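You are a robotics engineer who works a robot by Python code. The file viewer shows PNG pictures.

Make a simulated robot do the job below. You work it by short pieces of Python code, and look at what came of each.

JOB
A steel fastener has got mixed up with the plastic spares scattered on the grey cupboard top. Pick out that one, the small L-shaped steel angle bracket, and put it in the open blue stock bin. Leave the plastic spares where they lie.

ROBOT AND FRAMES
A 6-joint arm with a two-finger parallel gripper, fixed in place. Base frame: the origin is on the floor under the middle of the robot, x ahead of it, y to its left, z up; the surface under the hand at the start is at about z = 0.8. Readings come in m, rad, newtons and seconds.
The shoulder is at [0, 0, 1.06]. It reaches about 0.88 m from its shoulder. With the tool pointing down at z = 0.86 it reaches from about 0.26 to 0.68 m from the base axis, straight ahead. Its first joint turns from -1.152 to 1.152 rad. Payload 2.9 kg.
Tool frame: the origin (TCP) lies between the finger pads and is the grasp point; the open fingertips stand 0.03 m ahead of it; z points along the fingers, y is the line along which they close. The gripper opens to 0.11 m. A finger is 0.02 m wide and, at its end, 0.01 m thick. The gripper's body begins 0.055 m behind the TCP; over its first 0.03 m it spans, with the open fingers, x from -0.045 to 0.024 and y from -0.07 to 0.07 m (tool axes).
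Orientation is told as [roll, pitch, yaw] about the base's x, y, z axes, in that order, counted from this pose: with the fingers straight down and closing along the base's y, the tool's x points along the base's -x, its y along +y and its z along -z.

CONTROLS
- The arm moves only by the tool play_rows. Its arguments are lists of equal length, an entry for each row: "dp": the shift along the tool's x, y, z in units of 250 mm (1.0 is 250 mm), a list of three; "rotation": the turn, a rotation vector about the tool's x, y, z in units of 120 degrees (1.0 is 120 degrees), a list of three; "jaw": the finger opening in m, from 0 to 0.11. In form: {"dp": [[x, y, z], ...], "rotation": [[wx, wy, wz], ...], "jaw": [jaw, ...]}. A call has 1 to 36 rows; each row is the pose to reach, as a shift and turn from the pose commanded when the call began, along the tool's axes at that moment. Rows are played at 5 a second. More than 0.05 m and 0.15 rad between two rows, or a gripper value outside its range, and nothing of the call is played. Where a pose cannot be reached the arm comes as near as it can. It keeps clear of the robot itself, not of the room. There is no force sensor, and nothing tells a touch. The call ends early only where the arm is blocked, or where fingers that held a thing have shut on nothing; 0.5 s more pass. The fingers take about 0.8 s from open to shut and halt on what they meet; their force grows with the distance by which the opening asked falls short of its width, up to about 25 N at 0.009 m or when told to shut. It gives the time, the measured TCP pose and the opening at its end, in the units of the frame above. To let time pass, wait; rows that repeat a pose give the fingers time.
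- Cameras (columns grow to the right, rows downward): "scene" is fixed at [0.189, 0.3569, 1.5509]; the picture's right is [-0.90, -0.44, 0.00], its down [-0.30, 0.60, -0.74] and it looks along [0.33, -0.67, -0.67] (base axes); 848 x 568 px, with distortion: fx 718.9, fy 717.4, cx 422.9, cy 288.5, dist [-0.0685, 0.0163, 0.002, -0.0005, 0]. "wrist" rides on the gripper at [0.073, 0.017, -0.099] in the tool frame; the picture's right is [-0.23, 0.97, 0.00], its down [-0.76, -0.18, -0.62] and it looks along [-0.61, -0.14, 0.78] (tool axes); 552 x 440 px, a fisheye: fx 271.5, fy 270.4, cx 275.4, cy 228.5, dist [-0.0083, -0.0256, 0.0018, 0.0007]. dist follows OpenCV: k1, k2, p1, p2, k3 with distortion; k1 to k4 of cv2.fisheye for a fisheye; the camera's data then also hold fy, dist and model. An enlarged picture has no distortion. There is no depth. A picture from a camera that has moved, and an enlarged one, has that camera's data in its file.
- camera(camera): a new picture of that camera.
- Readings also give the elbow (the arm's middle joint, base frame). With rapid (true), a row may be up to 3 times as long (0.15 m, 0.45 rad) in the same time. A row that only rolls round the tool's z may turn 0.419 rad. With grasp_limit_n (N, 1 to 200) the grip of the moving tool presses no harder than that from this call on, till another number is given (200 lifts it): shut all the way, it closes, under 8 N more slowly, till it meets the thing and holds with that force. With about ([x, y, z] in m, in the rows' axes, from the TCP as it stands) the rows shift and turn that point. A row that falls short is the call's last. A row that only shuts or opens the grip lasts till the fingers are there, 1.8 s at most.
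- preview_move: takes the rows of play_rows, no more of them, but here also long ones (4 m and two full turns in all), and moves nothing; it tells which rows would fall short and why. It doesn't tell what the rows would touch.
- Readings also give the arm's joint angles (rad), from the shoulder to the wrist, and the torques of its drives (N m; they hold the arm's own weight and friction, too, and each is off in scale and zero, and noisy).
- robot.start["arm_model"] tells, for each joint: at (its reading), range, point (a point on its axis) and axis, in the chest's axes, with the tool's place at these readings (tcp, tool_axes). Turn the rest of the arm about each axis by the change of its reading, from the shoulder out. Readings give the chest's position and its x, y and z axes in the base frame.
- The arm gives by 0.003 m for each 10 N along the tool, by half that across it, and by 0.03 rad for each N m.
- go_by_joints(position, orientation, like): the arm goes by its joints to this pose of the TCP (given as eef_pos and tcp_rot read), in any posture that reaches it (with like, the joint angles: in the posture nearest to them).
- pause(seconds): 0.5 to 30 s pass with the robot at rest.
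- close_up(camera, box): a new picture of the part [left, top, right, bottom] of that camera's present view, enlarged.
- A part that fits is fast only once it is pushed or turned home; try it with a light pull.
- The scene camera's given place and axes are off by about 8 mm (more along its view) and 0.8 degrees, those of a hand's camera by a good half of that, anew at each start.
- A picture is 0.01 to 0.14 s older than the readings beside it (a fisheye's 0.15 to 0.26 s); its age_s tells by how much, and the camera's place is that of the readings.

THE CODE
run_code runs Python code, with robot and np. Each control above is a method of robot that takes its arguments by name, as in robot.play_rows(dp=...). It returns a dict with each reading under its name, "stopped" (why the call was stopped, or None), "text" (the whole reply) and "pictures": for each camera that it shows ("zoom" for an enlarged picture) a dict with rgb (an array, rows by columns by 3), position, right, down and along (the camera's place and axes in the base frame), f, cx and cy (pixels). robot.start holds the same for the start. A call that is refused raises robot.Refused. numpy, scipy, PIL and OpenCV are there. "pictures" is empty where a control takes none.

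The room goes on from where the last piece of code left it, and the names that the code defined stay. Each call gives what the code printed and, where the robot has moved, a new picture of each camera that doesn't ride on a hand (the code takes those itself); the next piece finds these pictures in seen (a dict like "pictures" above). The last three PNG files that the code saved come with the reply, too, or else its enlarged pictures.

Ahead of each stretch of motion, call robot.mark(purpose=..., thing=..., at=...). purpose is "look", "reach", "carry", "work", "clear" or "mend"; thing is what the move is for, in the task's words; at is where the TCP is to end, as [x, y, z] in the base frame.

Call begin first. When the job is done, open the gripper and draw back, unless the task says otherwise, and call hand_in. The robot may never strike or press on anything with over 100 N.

Request:
begin()

```text
The code runs in /workdir/runs/start0.
time_s: 0.0
eef_pos: [0.4155, -0.1922, 1.2052]
tcp_rot: [0.001, -0.001, 0.0]
gripper_width: 0.11
joint angles: [0.435, 0.325, 0.0, 1.318, 0.0, 1.499, -0.435]
joint torques: [0.8, -11.5, 0.91, -6.33, 0.04, -0.05, -0.13]
elbow: [0.1351, -0.06, 1.3993]
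chest position: [0.0001, 0.0003, 1.0599]
chest axes: [[1.0, 0.0, 0.0], [0.0, 1.0, 0.0], [0.0, 0.0, 1.0]]
at 0 s; pictures: scene
```

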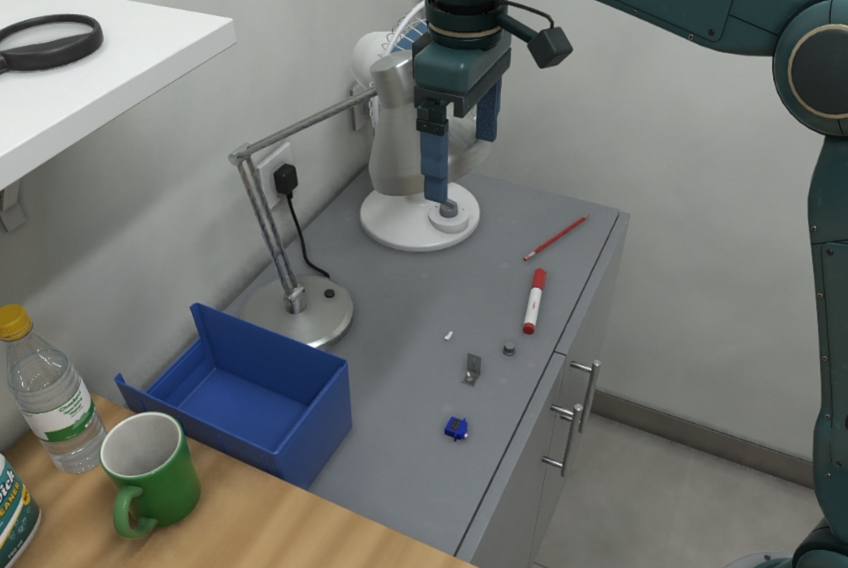

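```python
from PIL import Image
print(robot.start.keys())
print(robot.start['arm_model'])
for k,v in robot.start['pictures'].items():
    print(k,{a:b for a,b in v.items() if a!='rgb'})
z=robot.close_up(camera='scene',box=[410,310,550,450])
zp=z['pictures']['zoom']; print({a:b for a,b in zp.items() if a!='rgb'}, zp['rgb'].shape)
Image.fromarray(zp['rgb']).save('z1.png')
w=robot.camera(camera='wrist'); wp=w['pictures']['wrist']; print({a:b for a,b in wp.items() if a!='rgb'})
Image.fromarray(wp['rgb']).save('w1.png')
```

```text
dict_keys(['stopped', 'text', 'time_s', 'eef_pos', 'tcp_rot', 'gripper_width', 'joint angles', 'joint torques', 'elbow', 'chest position', 'chest axes', 'pictures', 'arm_model'])
{'at': [0.43459, 0.32428, 0.0, 1.3179, -0.00035, 1.49941, -0.43424], 'range': [[-1.11701, 1.11701], [-1.46608, 2.05949], [0.0, 0.0], [0.03491, 2.56563], [-1.46608, 1.46608], [-2.00713, 2.00713], [-3.00197, 3.00197]], 'point': [[0.0, 0.0, -0.119], [0.0, 0.0, 0.0], [0.0318, -0.0148, 0.1044], [0.1311, -0.0609, 0.3388], [0.3612, -0.1676, 0.3498], [0.416, -0.1931, 0.3455], [0.416, -0.1931, 0.2795]], 'axis': [[0.0, 0.0, -1.0], [0.421, 0.9071, 0.0], [0.0, 0.0, 0.0], [0.421, 0.9071, 0.0], [-0.0647, 0.03, -0.9975], [0.4206, 0.9072, 0.0], [0.0001, 0.0, -1.0]], 'slides': [False, False, False, False, False, False, False], 'tcp': [0.416, -0.1931, 0.1445], 'tool_axes': [[-1.0, 0.0, -0.0001], [0.0, 1.0, 0.0], [0.0001, 0.0, -1.0]]}
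scene {'position': array([0.189 , 0.3569, 1.5509]), 'right': array([-0.8969, -0.4421,  0.    ]), 'down': array([-0.2959,  0.6003, -0.743 ]), 'along': array([ 0.3285, -0.6664, -0.6693]), 'f': 718.9, 'cx': 422.9, 'cy': 288.5, 'fy': 717.4, 'dist': array([-0.0685,  0.0163,  0.002 , -0.0005,  0.    ]), 'model': 'radial', 'age_s': 0.039}
wrist {'position': array([ 0.343 , -0.1746,  1.3021]), 'right': array([2.257e-01, 9.742e-01, 9.000e-04]), 'down': array([ 0.7617, -0.1771,  0.6232]), 'along': array([ 0.6073, -0.1399, -0.782 ]), 'f': 271.5, 'cx': 275.4, 'cy': 228.5, 'fy': 270.4, 'dist': array([-0.0083, -0.0256,  0.0018,  0.0007]), 'model': 'fisheye', 'age_s': 0.206}
{'position': array([0.189 , 0.3569, 1.5509]), 'right': array([-0.8969, -0.4421,  0.    ]), 'down': array([-0.2959,  0.6003, -0.743 ]), 'along': array([ 0.3285, -0.6664, -0.6693]), 'f': 2915.4, 'cx': 191.2, 'cy': -87.5, 'age_s': 0.039} (572, 848, 3)
{'position': array([ 0.343 , -0.1746,  1.3021]), 'right': array([2.257e-01, 9.742e-01, 9.000e-04]), 'down': array([ 0.7617, -0.1771,  0.6232]), 'along': array([ 0.6073, -0.1399, -0.782 ]), 'f': 271.5, 'cx': 275.4, 'cy': 228.5, 'fy': 270.4, 'dist': array([-0.0083, -0.0256,  0.0018,  0.0007]), 'model': 'fisheye', 'age_s': 0.206}
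at 0 s; pictures: z1.png, w1.png
```

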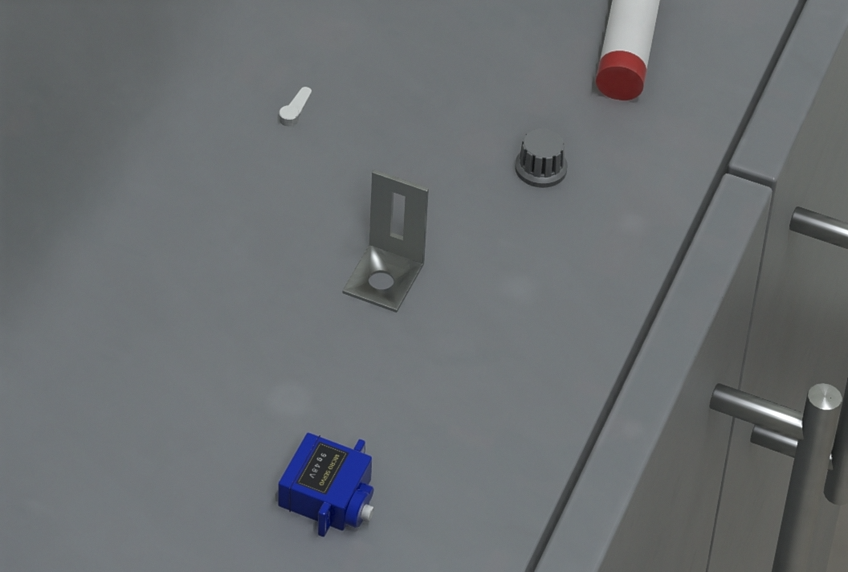

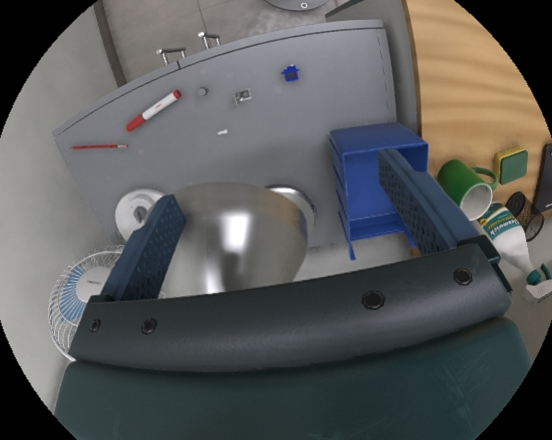

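```python
import cv2
def ray(p,u,v):
    fy=p.get('fy',p['f'])
    K=np.array([[p['f'],0,p['cx']],[0,fy,p['cy']],[0,0,1.]])
    pt=np.array([[[u,v]]],float)
    m=p.get('model')
    if m=='fisheye': x=cv2.fisheye.undistortPoints(pt,K,np.array(p['dist'],float))[0,0]
    elif m=='radial': x=cv2.undistortPoints(pt,K,np.array(p['dist'],float))[0,0]
    else: x=np.array([(u-p['cx'])/p['f'],(v-p['cy'])/fy])
    d=p['right']*x[0]+p['down']*x[1]+p['along']
    return np.array(p['position']),d/np.linalg.norm(d)
def onz(p,u,v,z):
    o,d=ray(p,u,v); return o+d*(z-o[2])/d[2]
def tri(*rs):
    A=np.zeros((3,3));b=np.zeros(3)
    for o,d in rs:
        M=np.eye(3)-np.outer(d,d);A+=M;b+=M@o
    x=np.linalg.solve(A,b)
    return x,[float(np.linalg.norm(np.cross(x-o,d))) for o,d in rs]
def proj(p,X):
    v=np.array(X)-p['position']; c=np.array([v@p['right'],v@p['down'],v@p['along']])
    fy=p.get('fy',p['f'])
    K=np.array([[p['f'],0,p['cx']],[0,fy,p['cy']],[0,0,1.]])
    m=p.get('model')
    if m=='fisheye': return cv2.fisheye.projectPoints(c.reshape(1,1,3),np.zeros(3),np.zeros(3),K,np.array(p['dist'],float))[0].ravel()
    return cv2.projectPoints(c.reshape(1,1,3),np.zeros(3),np.zeros(3),K,np.array(p['dist'],float) if m else None)[0].ravel()
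np.set_printoptions(precision=4,suppress=True)
sp=robot.start['pictures']['scene']
def zoom(cam,box,name):
    z=robot.close_up(camera=cam,box=box)['pictures']['zoom']
    Image.fromarray(z['rgb']).save(name); print(name,{a:b for a,b in z.items() if a!='rgb'},z['rgb'].shape); return z
zs=zoom('scene',[435,340,515,394],'zs.png')
zw=zoom('wrist',[190,55,310,150],'zw.png')
zl=zoom('scene',[220,0,580,260],'zl.png')
for n,a,b in [('servo',(456,428),(290,73)),('knob',(509,348),(202,91)),('horn',(448,336),(223,132)),('bracket',(471,378),(245,96)),('marker end',(529,329),(178,94)),('pencil',(525,259),(128,146))]:
    print(n,tri(ray(sp,*a),ray(wp,*b)))
```

```text
zs.png {'position': array([0.189 , 0.3569, 1.5509]), 'right': array([-0.8969, -0.4421,  0.    ]), 'down': array([-0.2959,  0.6003, -0.743 ]), 'along': array([ 0.3285, -0.6664, -0.6693]), 'f': 7574.7, 'cx': -126.0, 'cy': -544.2, 'age_s': 0.039} (572, 848, 3)
zw.png {'position': array([ 0.343 , -0.1746,  1.3021]), 'right': array([0.2257, 0.9742, 0.0009]), 'down': array([ 0.7617, -0.1771,  0.6232]), 'along': array([ 0.6073, -0.1399, -0.782 ]), 'f': 1023.9, 'cx': 397.3, 'cy': 834.4, 'age_s': 0.206} (552, 552, 3)
zl.png {'position': array([0.189 , 0.3569, 1.5509]), 'right': array([-0.8969, -0.4421,  0.    ]), 'down': array([-0.2959,  0.6003, -0.743 ]), 'along': array([ 0.3285, -0.6664, -0.6693]), 'f': 1545.3, 'cx': 474.0, 'cy': 633.1, 'age_s': 0.039} (572, 848, 3)
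servo (array([ 0.3953, -0.1597,  0.8134]), [0.0016408239484230222, 0.001640823948423082])
knob (array([ 0.3859, -0.3181,  0.8143]), [0.0010137175463768593, 0.0010137175463767224])
horn (array([ 0.4755, -0.3066,  0.8084]), [0.00032839082509430626, 0.0003283908250943277])
bracket (array([ 0.4161, -0.2475,  0.8091]), [0.0017231252343460751, 0.0017231252343461667])
marker end (array([ 0.3743, -0.3628,  0.8172]), [0.0005111486646266967, 0.0005111486646266144])
pencil (array([ 0.4356, -0.5104,  0.816 ]), [0.0014732902420637472, 0.001473290242063837])
at 0 s; pictures: zs.png, zw.png, zl.png
```

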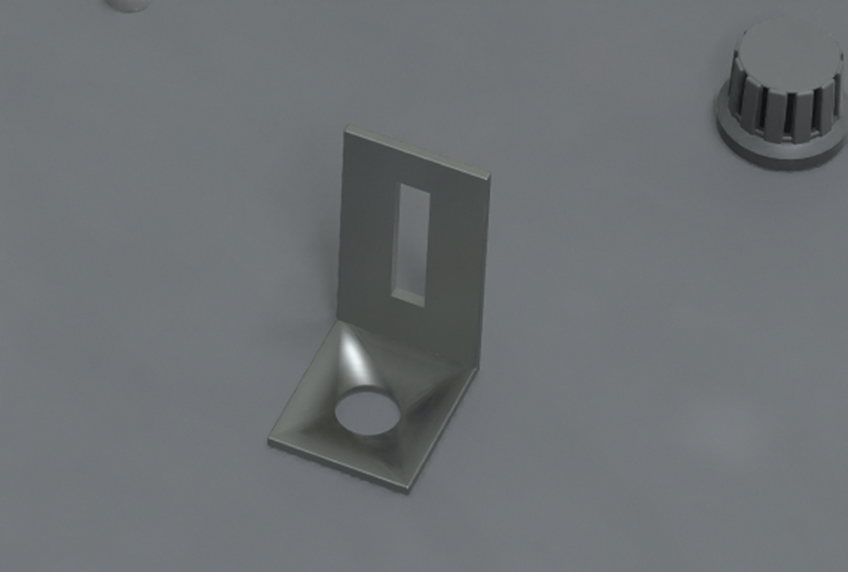

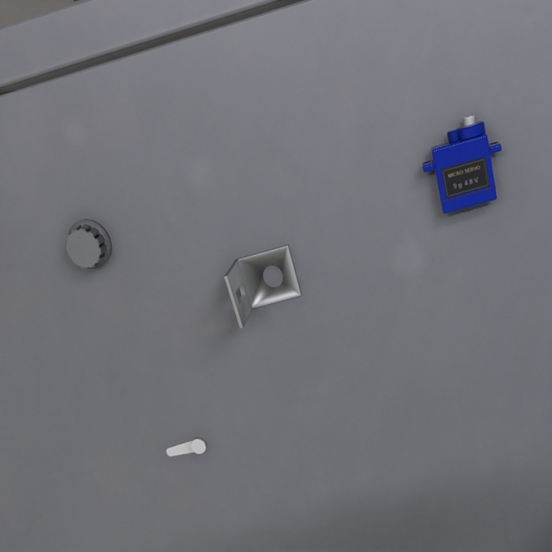

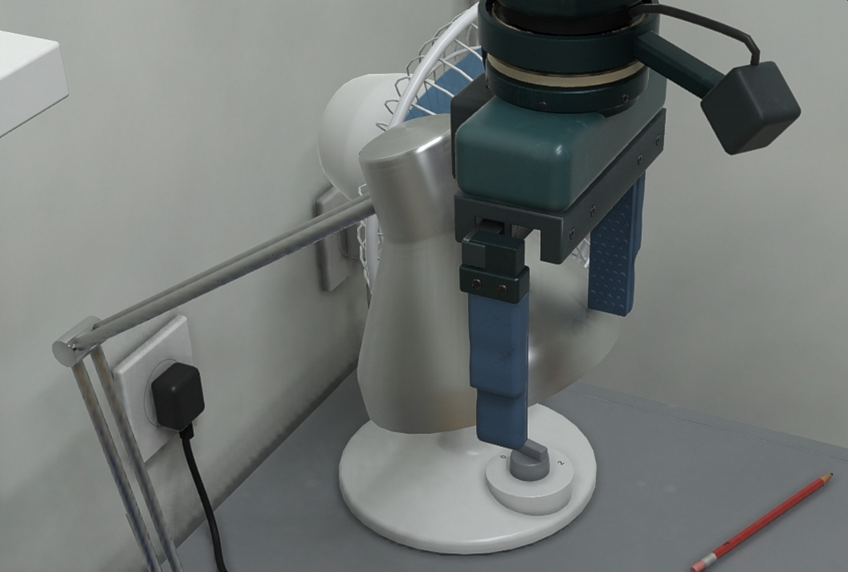

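```python
pairs={'top far(+x)':((347,127),(241,327)),'top near(-x)':((490,176),(225,277)),'toe +x':((268,439),(301,294)),'toe -x':((408,488),(288,245)),'heel +x':((338,320),(252,307)),'heel -x':((477,367),(239,258)),'hole':((367,411),(273,276))}
for n,(a,b) in pairs.items(): print(n,tri(ray(zs,*a),ray(zw,*b)))
print('lamp base',onz(sp,298,312,0.82))
for uv in [(235,183),(180,192),(290,205),(307,240),(300,272),(165,290)]:
    o,d=ray(wp,*uv); print(uv,d,[onz(wp,*uv,z) for z in (1.05,1.1,1.15)])
for uv in [(372,185),(400,195),(490,150),(470,175),(390,58)]:
    o,d=ray(sp,*uv); print(uv,[o+d*(y-o[1])/d[1] for y in (-0.15,-0.2,-0.25,-0.3)])
zb=zoom('scene',[90,280,380,510],'zb.png')
zwb=zoom('wrist',[310,105,450,275],'zwb.png')
zwl=zoom('wrist',[130,150,340,320],'zwl.png')
```

```text
top far(+x) (array([ 0.4253, -0.2587,  0.8447]), [0.00033375464368857056, 0.0003337546436884212])
top near(-x) (array([ 0.4061, -0.2593,  0.8443]), [1.765529534320195e-05, 1.7655295343287657e-05])
toe +x (array([ 0.4249, -0.2359,  0.8086]), [0.00011817480873270961, 0.00011817480873270596])
toe -x (array([ 0.4056, -0.2359,  0.809 ]), [9.779617294119557e-06, 9.77961729404133e-06])
heel +x (array([ 0.4249, -0.2582,  0.8088]), [9.444693818193033e-05, 9.444693818188907e-05])
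heel -x (array([ 0.4053, -0.2574,  0.8103]), [6.039368279413674e-05, 6.039368279398682e-05])
hole (array([ 0.4154, -0.2456,  0.8088]), [5.795734754775418e-05, 5.795734754755663e-05])
lamp base [ 0.6894 -0.2435  0.82  ]
(235, 183) [ 0.4316 -0.2506 -0.8666] [array([ 0.4686, -0.2475,  1.05  ]), array([ 0.4437, -0.2331,  1.1   ]), array([ 0.4188, -0.2186,  1.15  ])]
(180, 192) [ 0.3865 -0.4415 -0.8097] [array([ 0.4633, -0.3121,  1.05  ]), array([ 0.4395, -0.2848,  1.1   ]), array([ 0.4156, -0.2575,  1.15  ])]
(290, 205) [ 0.5502 -0.0715 -0.832 ] [array([ 0.5097, -0.1963,  1.05  ]), array([ 0.4766, -0.192 ,  1.1   ]), array([ 0.4436, -0.1877,  1.15  ])]
(307, 240) [ 0.6612 -0.0332 -0.7495] [array([ 0.5654, -0.1858,  1.05  ]), array([ 0.5213, -0.1836,  1.1   ]), array([ 0.4772, -0.1813,  1.15  ])]
(300, 272) [ 0.7392 -0.0781 -0.6689] [array([ 0.6216, -0.204 ,  1.05  ]), array([ 0.5663, -0.1982,  1.1   ]), array([ 0.5111, -0.1924,  1.15  ])]
(165, 290) [ 0.621  -0.5469 -0.5615] [array([ 0.6218, -0.4202,  1.05  ]), array([ 0.5665, -0.3715,  1.1   ]), array([ 0.5112, -0.3228,  1.15  ])]
(372, 185) [array([ 0.4944, -0.15  ,  1.1564]), array([ 0.5245, -0.2   ,  1.1175]), array([ 0.5547, -0.25  ,  1.0786]), array([ 0.5848, -0.3   ,  1.0396])]
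(400, 195) [array([ 0.4635, -0.15  ,  1.1539]), array([ 0.4906, -0.2   ,  1.1147]), array([ 0.5177, -0.25  ,  1.0756]), array([ 0.5448, -0.3   ,  1.0364])]
(490, 150) [array([ 0.3746, -0.15  ,  1.2279]), array([ 0.3929, -0.2   ,  1.196 ]), array([ 0.4112, -0.25  ,  1.1642]), array([ 0.4295, -0.3   ,  1.1323])]
(470, 175) [array([ 0.3919, -0.15  ,  1.1974]), array([ 0.4119, -0.2   ,  1.1626]), array([ 0.4319, -0.25  ,  1.1277]), array([ 0.452 , -0.3   ,  1.0928])]
(390, 58) [array([ 0.4699, -0.15  ,  1.2926]), array([ 0.4976, -0.2   ,  1.2671]), array([ 0.5253, -0.25  ,  1.2416]), array([ 0.553 , -0.3   ,  1.2162])]
zb.png {'position': array([0.189 , 0.3569, 1.5509]), 'right': array([-0.8969, -0.4421,  0.    ]), 'down': array([-0.2959,  0.6003, -0.743 ]), 'along': array([ 0.3285, -0.6664, -0.6693]), 'f': 1751.8, 'cx': 889.4, 'cy': 21.7, 'age_s': 0.039} (572, 848, 3)
zwb.png {'position': array([ 0.343 , -0.1746,  1.3021]), 'right': array([0.2257, 0.9742, 0.0009]), 'down': array([ 0.7617, -0.1771,  0.6232]), 'along': array([ 0.6073, -0.1399, -0.782 ]), 'f': 687.7, 'cx': -57.7, 'cy': 410.5, 'age_s': 0.206} (552, 552, 3)
zwl.png {'position': array([ 0.343 , -0.1746,  1.3021]), 'right': array([0.2257, 0.9742, 0.0009]), 'down': array([ 0.7617, -0.1771,  0.6232]), 'along': array([ 0.6073, -0.1399, -0.782 ]), 'f': 627.2, 'cx': 393.1, 'cy': 256.7, 'age_s': 0.206} (552, 552, 3)
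at 0 s; pictures: zb.png, zwb.png, zwl.png
```

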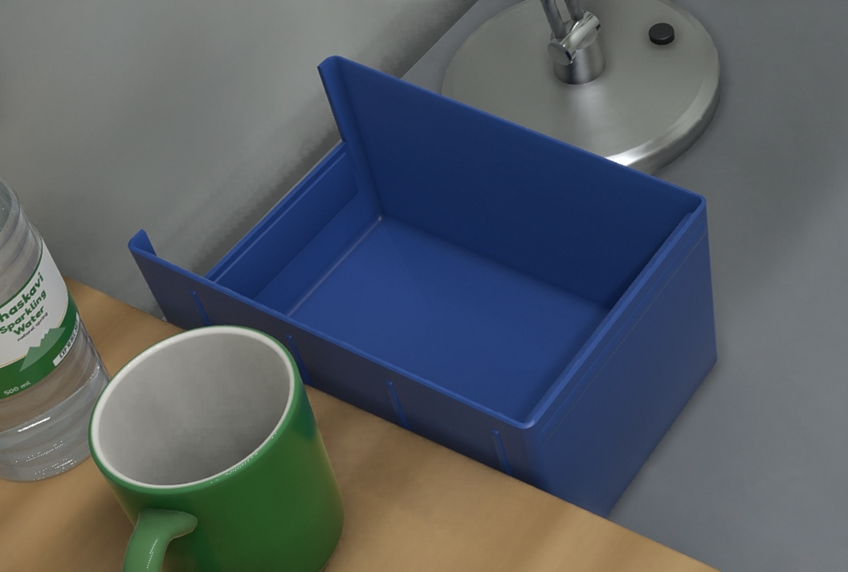

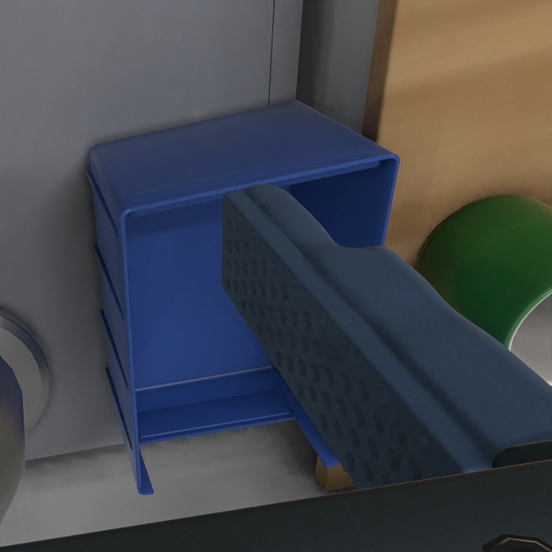

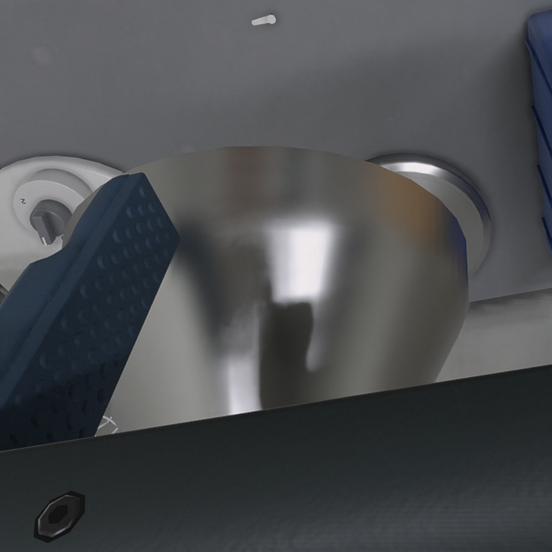

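```python
zl2=zoom('scene',[340,40,520,210],'zl2.png')
zl3=zoom('scene',[430,110,520,200],'zl3.png')
s=robot.camera(camera='scene')['pictures']['scene']
Image.fromarray(s['rgb']).resize((1696,1136),Image.LANCZOS).save('sbig.png')
for n,a,b in [('near right top',(703,198),(125,212)),('near left top',(528,427),(398,157)),('far right top',(330,58),(140,492)),('near right bottom',(717,358),(92,148)),('far right floor',(381,217),(135,390))]:
    print(n,tri(ray(zb,*a),ray(zwb,*b)))
```

```text
zl2.png {'position': array([0.189 , 0.3569, 1.5509]), 'right': array([-0.8969, -0.4421,  0.    ]), 'down': array([-0.2959,  0.6003, -0.743 ]), 'along': array([ 0.3285, -0.6664, -0.6693]), 'f': 2373.4, 'cx': 399.9, 'cy': 831.8, 'age_s': 0.039} (572, 848, 3)
zl3.png {'position': array([0.189 , 0.3569, 1.5509]), 'right': array([-0.8969, -0.4421,  0.    ]), 'down': array([-0.2959,  0.6003, -0.743 ]), 'along': array([ 0.3285, -0.6664, -0.6693]), 'f': 4498.6, 'cx': 95.7, 'cy': 1127.5, 'age_s': 0.039} (572, 848, 3)
near right top (array([ 0.5167, -0.1088,  0.9307]), [0.0007829683589082587, 0.0007829683589080859])
near left top (array([0.5176, 0.0351, 0.9306]), [0.00032253750549062057, 0.0003225375054907912])
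far right top (array([ 0.7456, -0.1114,  0.9267]), [0.0012064025441720007, 0.00120640254417217])
near right bottom (array([ 0.5189, -0.1071,  0.8089]), [0.0008947217602090585, 0.0008947217602090301])
far right floor (array([ 0.7212, -0.0935,  0.8328]), [0.0012783344726399954, 0.0012783344726399993])
at 0 s; pictures: zl2.png, zl3.png, sbig.png
```

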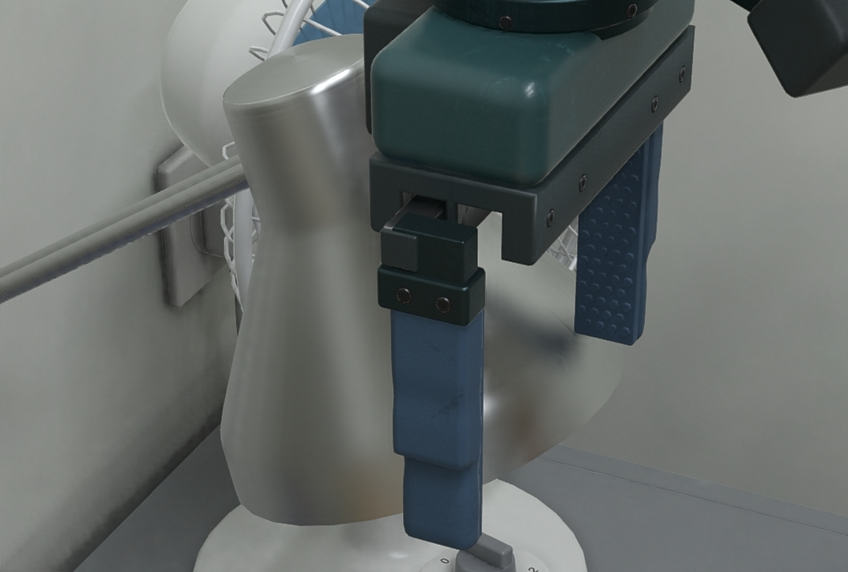

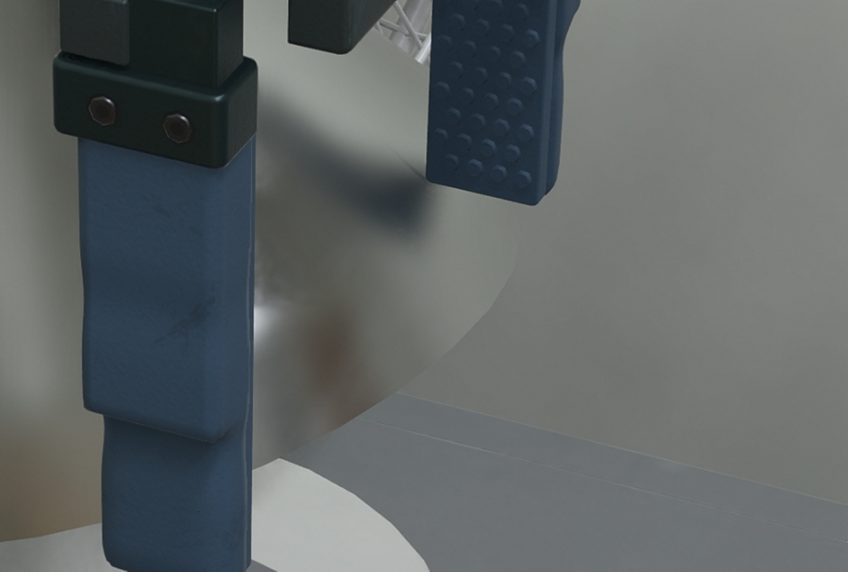

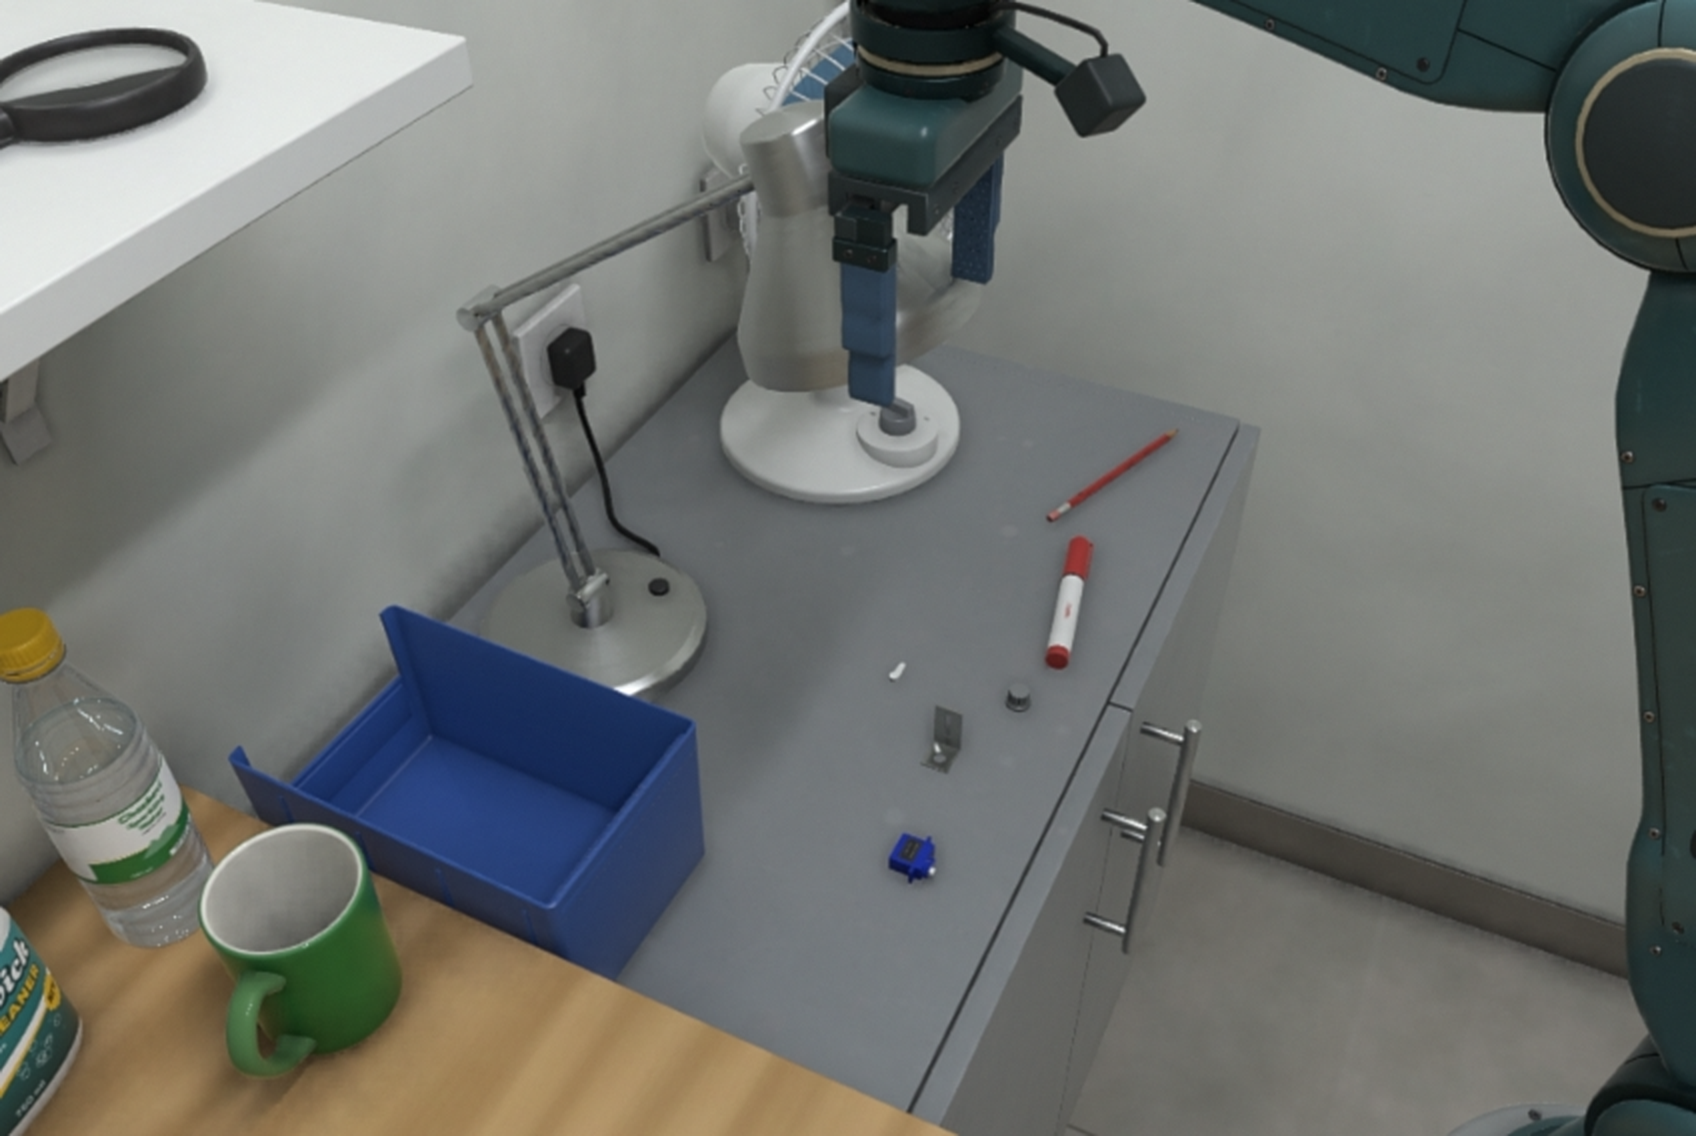

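```python
from scipy.optimize import least_squares
from scipy.spatial.transform import Rotation as Rot
rs=[ray(zl2,*p) for p in [(228,465),(240,500),(275,520),(340,526),(400,516),(490,480),(545,450),(590,418),(615,388)]]
rs+=[ray(zl3,*p) for p in [(516,265),(490,310),(440,360),(400,392),(280,457)]]
rs+=[ray(zwl,*p) for p in [(150,163),(190,152),(250,146),(310,149),(370,163),(420,185),(452,213),(68,222)]]
th=np.linspace(0,2*np.pi,1440)
def circ(x):
    n=np.array([x[3],x[4],1.]);n/=np.linalg.norm(n);a=np.cross([0,1,0],n);a/=np.linalg.norm(a);b=np.cross(n,a)
    return x[:3]+x[5]*(np.outer(np.cos(th),a)+np.outer(np.sin(th),b)),n
def res(x):
    P,n=circ(x);r=[]
    for o,d in rs:
        t=(x[:3]-o)@n/(d@n);q=o+t*d
        r.append(np.linalg.norm(q-x[:3])-x[5])
    return r
f=least_squares(res,[0.49,-0.25,1.11,0.4,0,0.08]);print(f.x,np.abs(f.fun).max())
RIM,nL=circ(f.x);cL=f.x[:3];rL=f.x[5];print(nL,RIM.min(0),RIM.max(0),RIM[RIM[:,0].argmin()])
# top cap center
print(tri(ray(zl2,305,72),(cL,nL)), tri(ray(zl2,335,195),(cL,nL)))
im=zl2['rgb'].copy()
for X in RIM[::20]: cv2.circle(im,tuple(int(v) for v in proj(zl2,X)),2,(255,0,0),-1)
p0=np.array(robot.start['eef_pos'])
for dx in(-.01,.01):
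  for dy in (-.055,.055,.065,-.065): cv2.circle(im,tuple(int(v) for v in proj(zl2,p0+[dx,dy,-.03])),3,(0,255,0),-1)
Image.fromarray(im).save('o1.png')
im=wp['rgb'].copy()
for X in RIM[::20]: cv2.circle(im,tuple(int(v) for v in proj(wp,X)),1,(255,0,0),-1)
for dx in(-.01,.01):
  for dy in (-.055,.055,.065,-.065): cv2.circle(im,tuple(int(v) for v in proj(wp,p0+[dx,dy,-.03])),1,(0,255,0),-1)
Image.fromarray(im).resize((1104,880)).save('o2.png')
```

```text
[ 0.4763 -0.2498  1.1395  0.3705  0.1095  0.0723] 0.0027245427422925572
[0.3456 0.1022 0.9328] [ 0.4085 -0.3217  1.1134] [ 0.5442 -0.1779  1.1655] [ 0.4085 -0.2471  1.1643]
(array([ 0.5148, -0.2386,  1.2449]), [0.0006625151667026584, 0.0006625151667025069]) (array([ 0.5036, -0.2409,  1.2079]), [0.0022657156462189266, 0.0022657156462189813])
at 0 s; pictures: o1.png, o2.png
```

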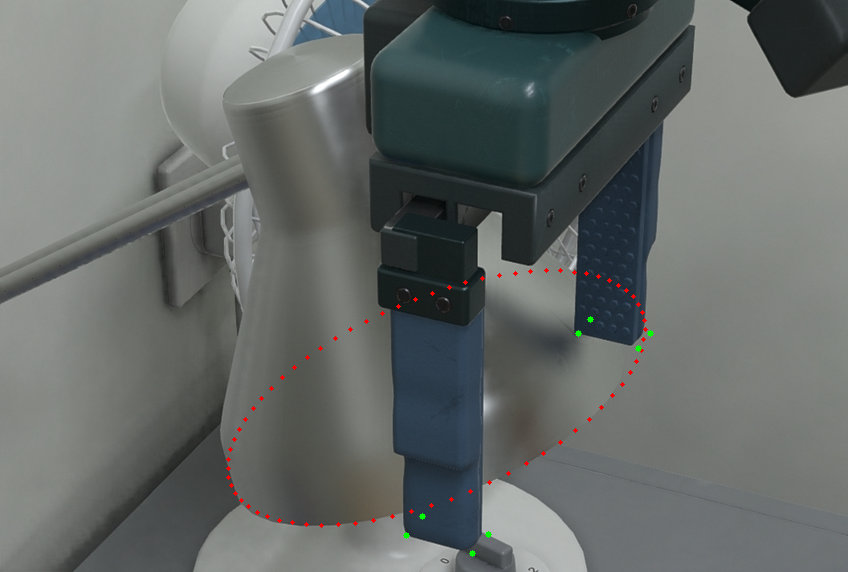

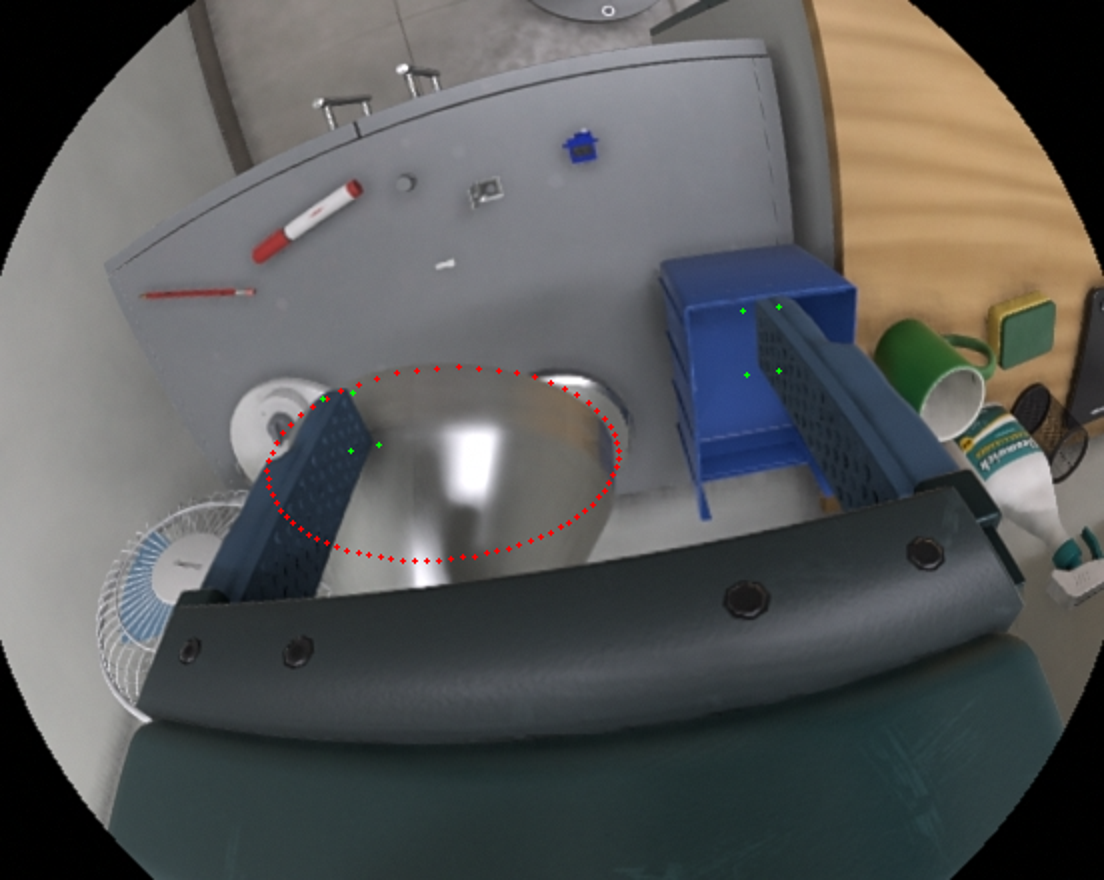

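```python
print('body',onz(zl2,530,264,1.2602),onz(zl2,691,92,1.2602),onz(zl2,371,228,1.2602))
print('mug',tri(ray(sp,141,443),ray(wp,476,202)))
print('back edge',onz(sp,365,168,0.808),onz(sp,235,300,0.808),'front',onz(sp,630,214,0.808),onz(sp,470,560,0.808))
for z in (1.32,1.34,1.36,1.38): print('shelf',onz(sp,233,19,z),onz(sp,0,0,z),onz(sp,0,158,z))
zsh=zoom('scene',[0,0,260,240],'zsh.png')
am=robot.start['arm_model'];CH=np.array(robot.start['chest position'])
Q0=np.array(am['at']);PT=np.array(am['point'])+CH;AX=np.array(am['axis'])
def fk(q):
    R=np.eye(3);t=np.zeros(3);pts=[];Ts=[]
    for i in range(7):
        pts.append(R@PT[i]+t)
        if np.linalg.norm(AX[i])>0:
            Ri=Rot.from_rotvec(AX[i]/np.linalg.norm(AX[i])*(q[i]-Q0[i])).as_matrix()
            t=t+R@(PT[i]-Ri@PT[i]);R=R@Ri
        Ts.append((R,t))
    return R@(np.array(am['tcp'])+CH)+t,R@np.array(am['tool_axes']).T,np.array(pts),Ts
RD=np.diag([-1.,1,-1])
def Rof(rpy): return Rot.from_euler('xyz',rpy).as_matrix()@RD
def ik(p,R,q0):
    idx=[0,1,3,4,5,6]
    def r(x):
        q=np.zeros(7);q[idx]=x;a,b,_,_=fk(q)
        return np.r_[a-p,0.3*Rot.from_matrix(b@R.T).as_rotvec(),0.002*(x-q0[idx])]
    f=least_squares(r,q0[idx]);q=np.zeros(7);q[idx]=f.x;return q,np.abs(f.fun[:6]).max()
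for tilt in (0,15,20,25,30):
    R=Rof([0,-np.radians(tilt),0]);p=np.array([0.4155,-0.2585,0.833])-R[:,2]*0.018
    q,e=ik(p,R,np.array([0.55,0.8,0,1.8,0,0.5,-0.5]));_,_,pts,_=fk(q)
    seg=np.linspace(pts[3],pts[5],50)
    print(tilt,R[:,2],q,e,pts[5],np.linalg.norm(seg[:,None]-RIM[None,::10],axis=2).min())
```

```text
body [ 0.3961 -0.1365  1.2602] [ 0.3954 -0.246   1.2602] [ 0.44   -0.1356  1.2602]
mug (array([0.6072, 0.1136, 0.9895]), [0.000527777971433217, 0.0005277779714331058])
back edge [ 0.8045 -0.6424  0.808 ] [ 0.7989 -0.2329  0.808 ] front [ 0.3137 -0.7203  0.808 ] [ 0.3109 -0.007   0.808 ]
shelf [ 0.5975 -0.1086  1.32  ] [ 0.8301 -0.0595  1.32  ] [0.5918 0.1338 1.32  ]
shelf [ 0.5622 -0.0683  1.34  ] [ 0.7746 -0.0234  1.34  ] [0.5569 0.1531 1.34  ]
shelf [ 0.5268 -0.028   1.36  ] [0.719  0.0127 1.36  ] [0.5221 0.1724 1.36  ]
shelf [0.4914 0.0124 1.38  ] [0.6635 0.0487 1.38  ] [0.4872 0.1917 1.38  ]
zsh.png {'position': array([0.189 , 0.3569, 1.5509]), 'right': array([-0.8969, -0.4421,  0.    ]), 'down': array([-0.2959,  0.6003, -0.743 ]), 'along': array([ 0.3285, -0.6664, -0.6693]), 'f': 1637.4, 'cx': 1016.4, 'cy': 683.0, 'age_s': 0.039} (572, 848, 3)
0 [ 0.  0. -1.] [ 0.5571  0.8113  0.      1.7199  0.0001  0.6105 -0.5571] 2.7165521810134103e-06 [ 0.4155 -0.2585  1.052 ] 0.06019865097722935
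15 [ 0.2588  0.     -0.9659] [ 0.647   0.7532  0.      1.9084 -0.1623  0.2661 -0.5874] 6.9942002653090394e-06 [ 0.3588 -0.2585  1.0445] 0.10045492894463472
20 [ 0.342   0.     -0.9397] [ 0.6807  0.7473  0.      1.9629 -0.2194  0.1521 -0.6167] 1.0208389760104758e-05 [ 0.3406 -0.2585  1.0388] 0.11558966200965837
25 [ 0.4226  0.     -0.9063] [ 0.7163  0.7491  0.      2.0126 -0.2813  0.0402 -0.6564] 1.3526433668489591e-05 [ 0.323  -0.2585  1.0315] 0.1307986933080564
30 [ 0.5    0.    -0.866] [ 0.754   0.759   0.      2.0572 -0.35   -0.0684 -0.7078] 1.7052145536346824e-05 [ 0.306  -0.2585  1.0227] 0.14574547292994613
at 0 s; pictures: zsh.png
```

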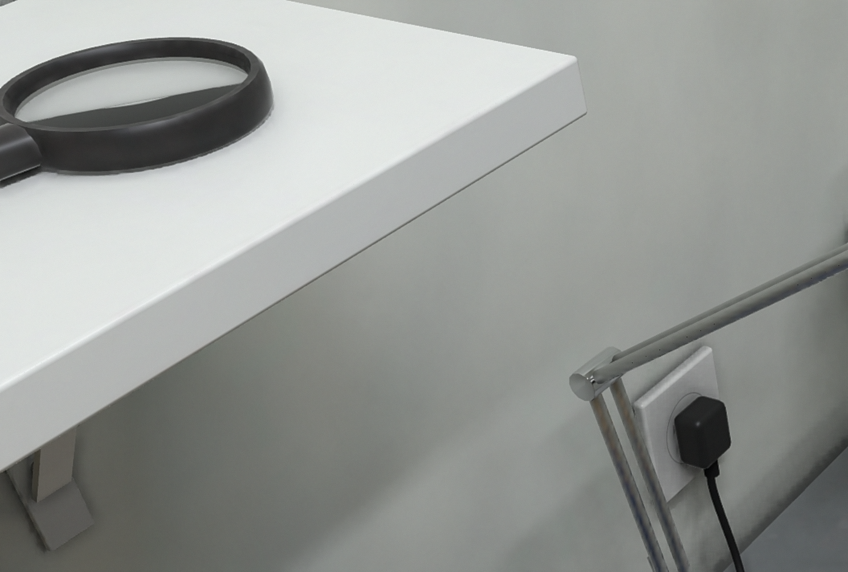

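```python
from scipy.interpolate import CubicSpline, PchipInterpolator
from scipy.spatial import cKDTree
print('cam centre',tri(ray(zl,752,107),(wp['position'],-wp['along'])), 'shelf back',[onz(zsh,5,3,z) for z in (1.33,1.34,1.35)])
a_=np.cross([0,1,0],nL);a_/=np.linalg.norm(a_);b_=np.cross(nL,a_)
LAMP=np.vstack([cL+nL*h+np.interp(h,[-0.01,0.015,0.07,0.115],[0.076,0.074,0.032,0.03])*(np.outer(np.cos(th[::20]),a_)+np.outer(np.sin(th[::20]),b_)) for h in np.linspace(-0.01,0.115,26)])
def boxd(P,lo,hi): return np.linalg.norm(np.maximum(0,np.maximum(np.array(lo)-P,P-np.array(hi))),axis=1).min()
def segd(P,a,b):
    t=np.clip((P-a)@(b-a)/((b-a)@(b-a)),0,1);return np.linalg.norm(P-a-t[:,None]*(b-a),axis=1).min()
def clear(P,p,R,jaw,q):
    L=(P-p)@R;_,_,pts,_=fk(q);h=jaw/2
    return np.array([min(boxd(L,[-.01,h,-.055],[.01,h+.014,.03]),boxd(L,[-.01,-h-.014,-.055],[.01,-h,.03])),
      boxd(L,[-.045,-.057,-.11],[.024,.057,-.055]),np.linalg.norm(L-[.083,.019,-.112],axis=1).min()-.025,
      segd(L,np.array([0,0,-.13]),np.array([0,0,-.2]))-.05,segd(P,pts[3],pts[5])-.06])
def mkpath(W,n,kind='cubic'):
    W=np.array(W,float)  # x y z roll pitch yaw jaw
    s=np.r_[0,np.cumsum(np.linalg.norm(np.diff(W[:,:3],axis=0),axis=1))]
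    cs=(CubicSpline(s,W[:,:3],bc_type='natural') if kind=='cubic' else PchipInterpolator(s,W[:,:3]));ps=PchipInterpolator(s,W[:,3:])
    t=np.linspace(0,1,1001);v=np.minimum(1,np.minimum(t/0.25,(1-t)/0.3));v=np.sin(v*np.pi/2)**1.3;u=np.cumsum(v);u/=u[-1]
    ss=np.interp(np.arange(1,n+1)/n,t,u)*s[-1]
    return np.c_[cs(ss),ps(ss)]
cur={'p':np.array(robot.start['eef_pos']),'rpy':np.array(robot.start['tcp_rot']),'q':np.array(robot.start['joint angles']),'jaw':0.11}
def rows(path):
    R0=Rof(cur['rpy'])
    return dict(dp=[(R0.T@(r[:3]-cur['p'])/0.25).tolist() for r in path],rotation=[(Rot.from_matrix(R0.T@Rof(r[3:6])).as_rotvec()/np.radians(120)).tolist() for r in path],jaw=[float(np.clip(r[6],0,0.11)) for r in path])
def here(): return [*cur['p'],*cur['rpy'],cur['jaw']]
def check(path,clouds):
    q=cur['q'].copy();pp=cur['p']
    for r in path:
        q,e=ik(r[:3],Rof(r[3:6]),q)
        print(np.round(r[[0,1,2,4,5,6]],3),'%.3f'%np.linalg.norm(r[:3]-pp),np.round(q[[0,1,3,4,5,6]],2),'%.4f'%e,*[np.round(clear(c,r[:3],Rof(r[3:6]),r[6],q),3) for c in clouds]);pp=r[:3]
def play(path,**k):
    r=robot.play_rows(**rows(path),**k)
    cur.update(p=np.array(path[-1][:3]),rpy=np.array(path[-1][3:6]),jaw=path[-1][6],q=np.array(r['joint angles']))
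    print(r['text']);print('stopped',r['stopped'],'aim',np.array(path[-1]));return r
T=-np.radians(22);RG=Rof([0,T,0])
tip=np.array([0.4195,-0.2588,0.822]);G=tip-RG[:,2]*0.03;PRE=G-RG[:,2]*0.06
print(G,PRE)
W=[here(),[0.375,-0.178,1.207,0,0,0,0.11],[0.335,-0.172,1.16,0,-0.03,0,0.095],[0.335,-0.205,1.06,0,T*0.55,0,0.06],[0.362,-0.248,0.965,0,T*0.95,0,0.04],[*PRE,0,T,0,0.036]]
P1=mkpath(W,17);check(P1,[LAMP]);print(robot.preview_move(**rows(P1))['text'])
```

```text
cam centre (array([ 0.3357, -0.1725,  1.3169]), [0.0032902302852083906, 0.003290080738844766]) shelf back [array([ 0.8047, -0.0366,  1.33  ]), array([ 0.7768, -0.0188,  1.34  ]), array([ 0.7489, -0.001 ,  1.35  ])]
[ 0.4083 -0.2588  0.8498] [ 0.3858 -0.2588  0.9054]
[ 0.412 -0.191  1.206 -0.001  0.     0.11 ] 0.004 [ 0.44  0.31  1.33 -0.02  1.5  -0.42] 0.0000 [0.    0.03  0.149 0.067 0.114]
[ 0.4   -0.186  1.208 -0.     0.     0.11 ] 0.013 [ 0.44  0.27  1.38 -0.01  1.49 -0.43] 0.0000 [0.002 0.042 0.159 0.079 0.122]
[ 0.379 -0.179  1.208 -0.     0.     0.11 ] 0.021 [ 0.44  0.21  1.46 -0.    1.47 -0.44] 0.0000 [0.02  0.061 0.173 0.096 0.135]
[ 0.357 -0.173  1.195 -0.005  0.     0.107] 0.026 [ 0.46  0.15  1.59 -0.01  1.4  -0.44] 0.0000 [0.036 0.067 0.18  0.11  0.141]
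[ 0.339 -0.171  1.17  -0.023  0.     0.098] 0.031 [ 0.48  0.1   1.73 -0.04  1.29 -0.44] 0.0000 [0.053 0.057 0.18  0.106 0.141]
[ 0.33  -0.175  1.141 -0.05   0.     0.089] 0.030 [ 0.51  0.09  1.84 -0.06  1.17 -0.45] 0.0000 [0.063 0.046 0.176 0.092 0.138]
[ 0.327 -0.182  1.113 -0.101  0.     0.079] 0.029 [ 0.55  0.09  1.93 -0.1   1.03 -0.46] 0.0000 [0.069 0.039 0.168 0.078 0.12 ]
[ 0.33  -0.193  1.086 -0.16   0.     0.068] 0.030 [ 0.6   0.12  2.   -0.14  0.89 -0.48] 0.0000 [0.072 0.037 0.16  0.067 0.102]
[ 0.335 -0.206  1.059 -0.213  0.     0.06 ] 0.030 [ 0.64  0.17  2.04 -0.17  0.76 -0.51] 0.0000 [0.08  0.04  0.154 0.054 0.086]
[ 0.341 -0.219  1.033 -0.263  0.     0.053] 0.030 [ 0.68  0.22  2.07 -0.2   0.63 -0.54] 0.0000 [0.093 0.045 0.152 0.047 0.074]
[ 0.348 -0.231  1.007 -0.312  0.     0.047] 0.029 [ 0.72  0.29  2.09 -0.23  0.51 -0.58] 0.0000 [0.111 0.054 0.157 0.047 0.063]
[ 0.356 -0.242  0.982 -0.351  0.     0.042] 0.029 [ 0.74  0.36  2.1  -0.26  0.41 -0.61] 0.0000 [0.129 0.068 0.165 0.053 0.055]
[ 0.365 -0.25   0.956 -0.369  0.     0.039] 0.028 [ 0.75  0.44  2.09 -0.26  0.33 -0.63] 0.0000 [0.149 0.085 0.173 0.056 0.05 ]
[ 0.374 -0.255  0.934 -0.379  0.     0.037] 0.025 [ 0.75  0.5   2.07 -0.26  0.27 -0.64] 0.0000 [0.167 0.102 0.183 0.058 0.048]
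[ 0.381 -0.257  0.917 -0.383  0.     0.036] 0.018 [ 0.74  0.55  2.06 -0.26  0.23 -0.64] 0.0000 [0.181 0.114 0.191 0.06  0.05 ]
[ 0.385 -0.258  0.908 -0.384  0.     0.036] 0.010 [ 0.74  0.58  2.05 -0.26  0.21 -0.64] 0.0000 [0.189 0.122 0.196 0.062 0.051]
[ 0.386 -0.259  0.905 -0.384  0.     0.036] 0.003 [ 0.73  0.59  2.05 -0.26  0.21 -0.64] 0.0000 [0.191 0.124 0.198 0.062 0.051]
every row is in reach
at 0 s; pictures: scene
```

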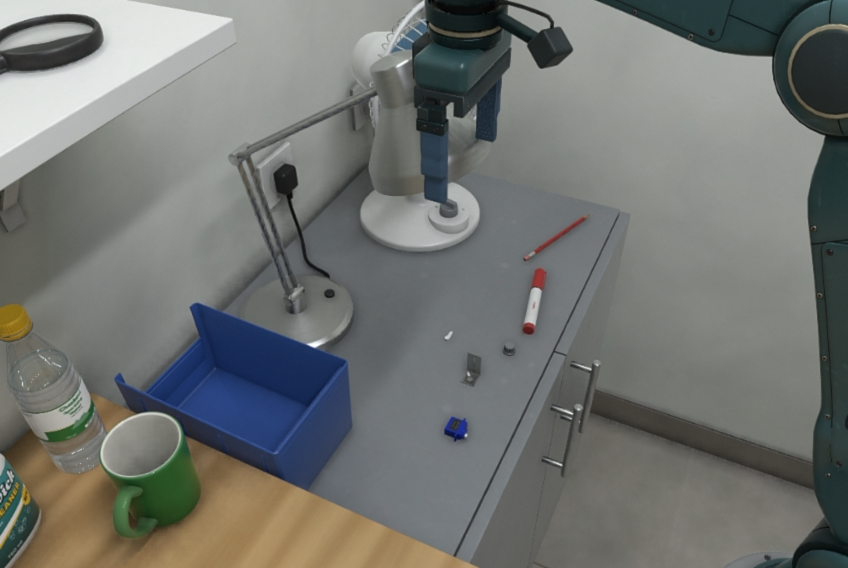

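```python
T=-np.radians(25);RG=Rof([0,T,0])
tip=np.array([0.4200,-0.2588,0.822]);G=tip-RG[:,2]*0.03;PRE=G-RG[:,2]*0.055
W=[here(),[0.375,-0.178,1.209,0,0,0,0.11],[0.33,-0.168,1.16,0,-0.03,0,0.095],[0.328,-0.198,1.06,0,T*0.55,0,0.06],[0.357,-0.245,0.962,0,T*0.95,0,0.04],[*PRE,0,T,0,0.036]]
P1=mkpath(W,18);check(P1,[LAMP]);pv=robot.preview_move(**rows(P1))['text'];print(pv)
assert 'every row is in reach' in pv
robot.mark(purpose='reach',thing='steel angle bracket',at=G.tolist())
r=play(P1)
w2=robot.camera(camera='wrist')['pictures']['wrist'];Image.fromarray(w2['rgb']).resize((1104,880),Image.LANCZOS).save('w2.png')
c=proj(w2,[0.4155,-0.255,0.83]);print(c)
zw2=zoom('wrist',[int(c[0]-70),int(c[1]-60),int(c[0]+70),int(c[1]+80)],'zw2.png')
zs2=zoom('scene',[420,290,560,400],'zs2.png')
```

```text
[ 0.412 -0.191  1.206 -0.001  0.     0.11 ] 0.003 [ 0.44  0.31  1.33 -0.02  1.5  -0.42] 0.0000 [0.    0.03  0.149 0.067 0.114]
[ 0.401 -0.187  1.209 -0.     0.     0.11 ] 0.012 [ 0.44  0.28  1.37 -0.01  1.49 -0.43] 0.0000 [0.001 0.041 0.158 0.078 0.122]
[ 0.382 -0.18   1.21  -0.     0.     0.11 ] 0.020 [ 0.44  0.22  1.45 -0.    1.48 -0.44] 0.0000 [0.019 0.059 0.172 0.094 0.135]
[ 0.36  -0.173  1.201 -0.003  0.     0.108] 0.025 [ 0.45  0.15  1.56 -0.01  1.43 -0.44] 0.0000 [0.036 0.071 0.183 0.11  0.144]
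[ 0.34  -0.169  1.18  -0.016  0.     0.101] 0.030 [ 0.47  0.1   1.7  -0.03  1.33 -0.44] 0.0000 [0.052 0.065 0.185 0.114 0.146]
[ 0.327 -0.168  1.152 -0.037  0.     0.093] 0.030 [ 0.49  0.07  1.82 -0.05  1.22 -0.45] 0.0000 [0.066 0.054 0.184 0.102 0.144]
[ 0.322 -0.173  1.124 -0.086  0.     0.083] 0.029 [ 0.53  0.07  1.92 -0.09  1.08 -0.45] 0.0000 [0.073 0.049 0.179 0.09  0.132]
[ 0.322 -0.182  1.097 -0.153  0.     0.072] 0.029 [ 0.58  0.08  2.01 -0.14  0.92 -0.47] 0.0000 [0.078 0.044 0.172 0.08  0.117]
[ 0.326 -0.193  1.07  -0.22   0.     0.063] 0.029 [ 0.63  0.11  2.07 -0.18  0.77 -0.49] 0.0000 [0.084 0.048 0.166 0.07  0.103]
[ 0.332 -0.206  1.044 -0.273  0.     0.056] 0.029 [ 0.68  0.17  2.11 -0.21  0.64 -0.53] 0.0000 [0.094 0.053 0.164 0.061 0.091]
[ 0.338 -0.219  1.019 -0.327  0.     0.05 ] 0.029 [ 0.72  0.23  2.14 -0.25  0.51 -0.57] 0.0000 [0.109 0.059 0.166 0.058 0.081]
[ 0.345 -0.232  0.994 -0.376  0.     0.045] 0.029 [ 0.75  0.3   2.15 -0.28  0.4  -0.61] 0.0000 [0.125 0.069 0.172 0.062 0.073]
[ 0.354 -0.242  0.97  -0.409  0.     0.041] 0.028 [ 0.77  0.38  2.15 -0.29  0.3  -0.64] 0.0000 [0.143 0.083 0.18  0.068 0.068]
[ 0.364 -0.25   0.946 -0.423  0.     0.039] 0.027 [ 0.77  0.45  2.13 -0.3   0.23 -0.66] 0.0000 [0.161 0.099 0.189 0.071 0.064]
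[ 0.373 -0.254  0.925 -0.432  0.     0.037] 0.023 [ 0.77  0.52  2.11 -0.3   0.18 -0.67] 0.0000 [0.178 0.113 0.198 0.073 0.063]
[ 0.379 -0.257  0.91  -0.436  0.     0.036] 0.017 [ 0.76  0.57  2.1  -0.3   0.15 -0.67] 0.0000 [0.19  0.124 0.205 0.075 0.065]
[ 0.383 -0.258  0.901 -0.436  0.     0.036] 0.009 [ 0.76  0.59  2.08 -0.3   0.13 -0.67] 0.0000 [0.197 0.131 0.21  0.077 0.065]
[ 0.384 -0.259  0.899 -0.436  0.     0.036] 0.002 [ 0.76  0.6   2.08 -0.3   0.13 -0.67] 0.0000 [0.199 0.133 0.211 0.078 0.065]
every row is in reach
time_s: 4.0
eef_pos: [0.3842, -0.2607, 0.8967]
tcp_rot: [0.002, -0.431, 0.005]
gripper_width: 0.0353
joint angles: [0.761, 0.609, 0.0, 2.075, -0.297, 0.133, -0.675]
joint torques: [0.8, -12.21, 1.03, -4.12, -0.48, -0.44, -0.16]
elbow: [0.1685, -0.1601, 1.344]
joints allow a turn about the tool's z of: [3.665, -2.269]
chest position: [0.0001, 0.0003, 1.0599]
chest axes: [[1.0, 0.0, 0.0], [0.0, 1.0, 0.0], [0.0, 0.0, 1.0]]
stopped None aim [ 0.3841 -0.2588  0.899   0.     -0.4363  0.      0.036 ]
[283.6491 159.0713]
zw2.png {'position': array([ 0.2768, -0.2441,  0.9535]), 'right': array([0.2037, 0.9742, 0.0975]), 'down': array([ 0.4322, -0.1788,  0.8839]), 'along': array([ 0.8785, -0.1379, -0.4574]), 'f': 952.8, 'cx': 244.4, 'cy': 513.5, 'age_s': 0.197} (552, 552, 3)
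zs2.png {'position': array([0.189 , 0.3569, 1.5509]), 'right': array([-0.8969, -0.4421,  0.    ]), 'down': array([-0.2959,  0.6003, -0.743 ]), 'along': array([ 0.3285, -0.6664, -0.6693]), 'f': 3715.0, 'cx': 75.8, 'cy': -7.5, 'age_s': 0.029} (572, 848, 3)
at 4 s; pictures: scene, w2.png, zw2.png, zs2.png
```

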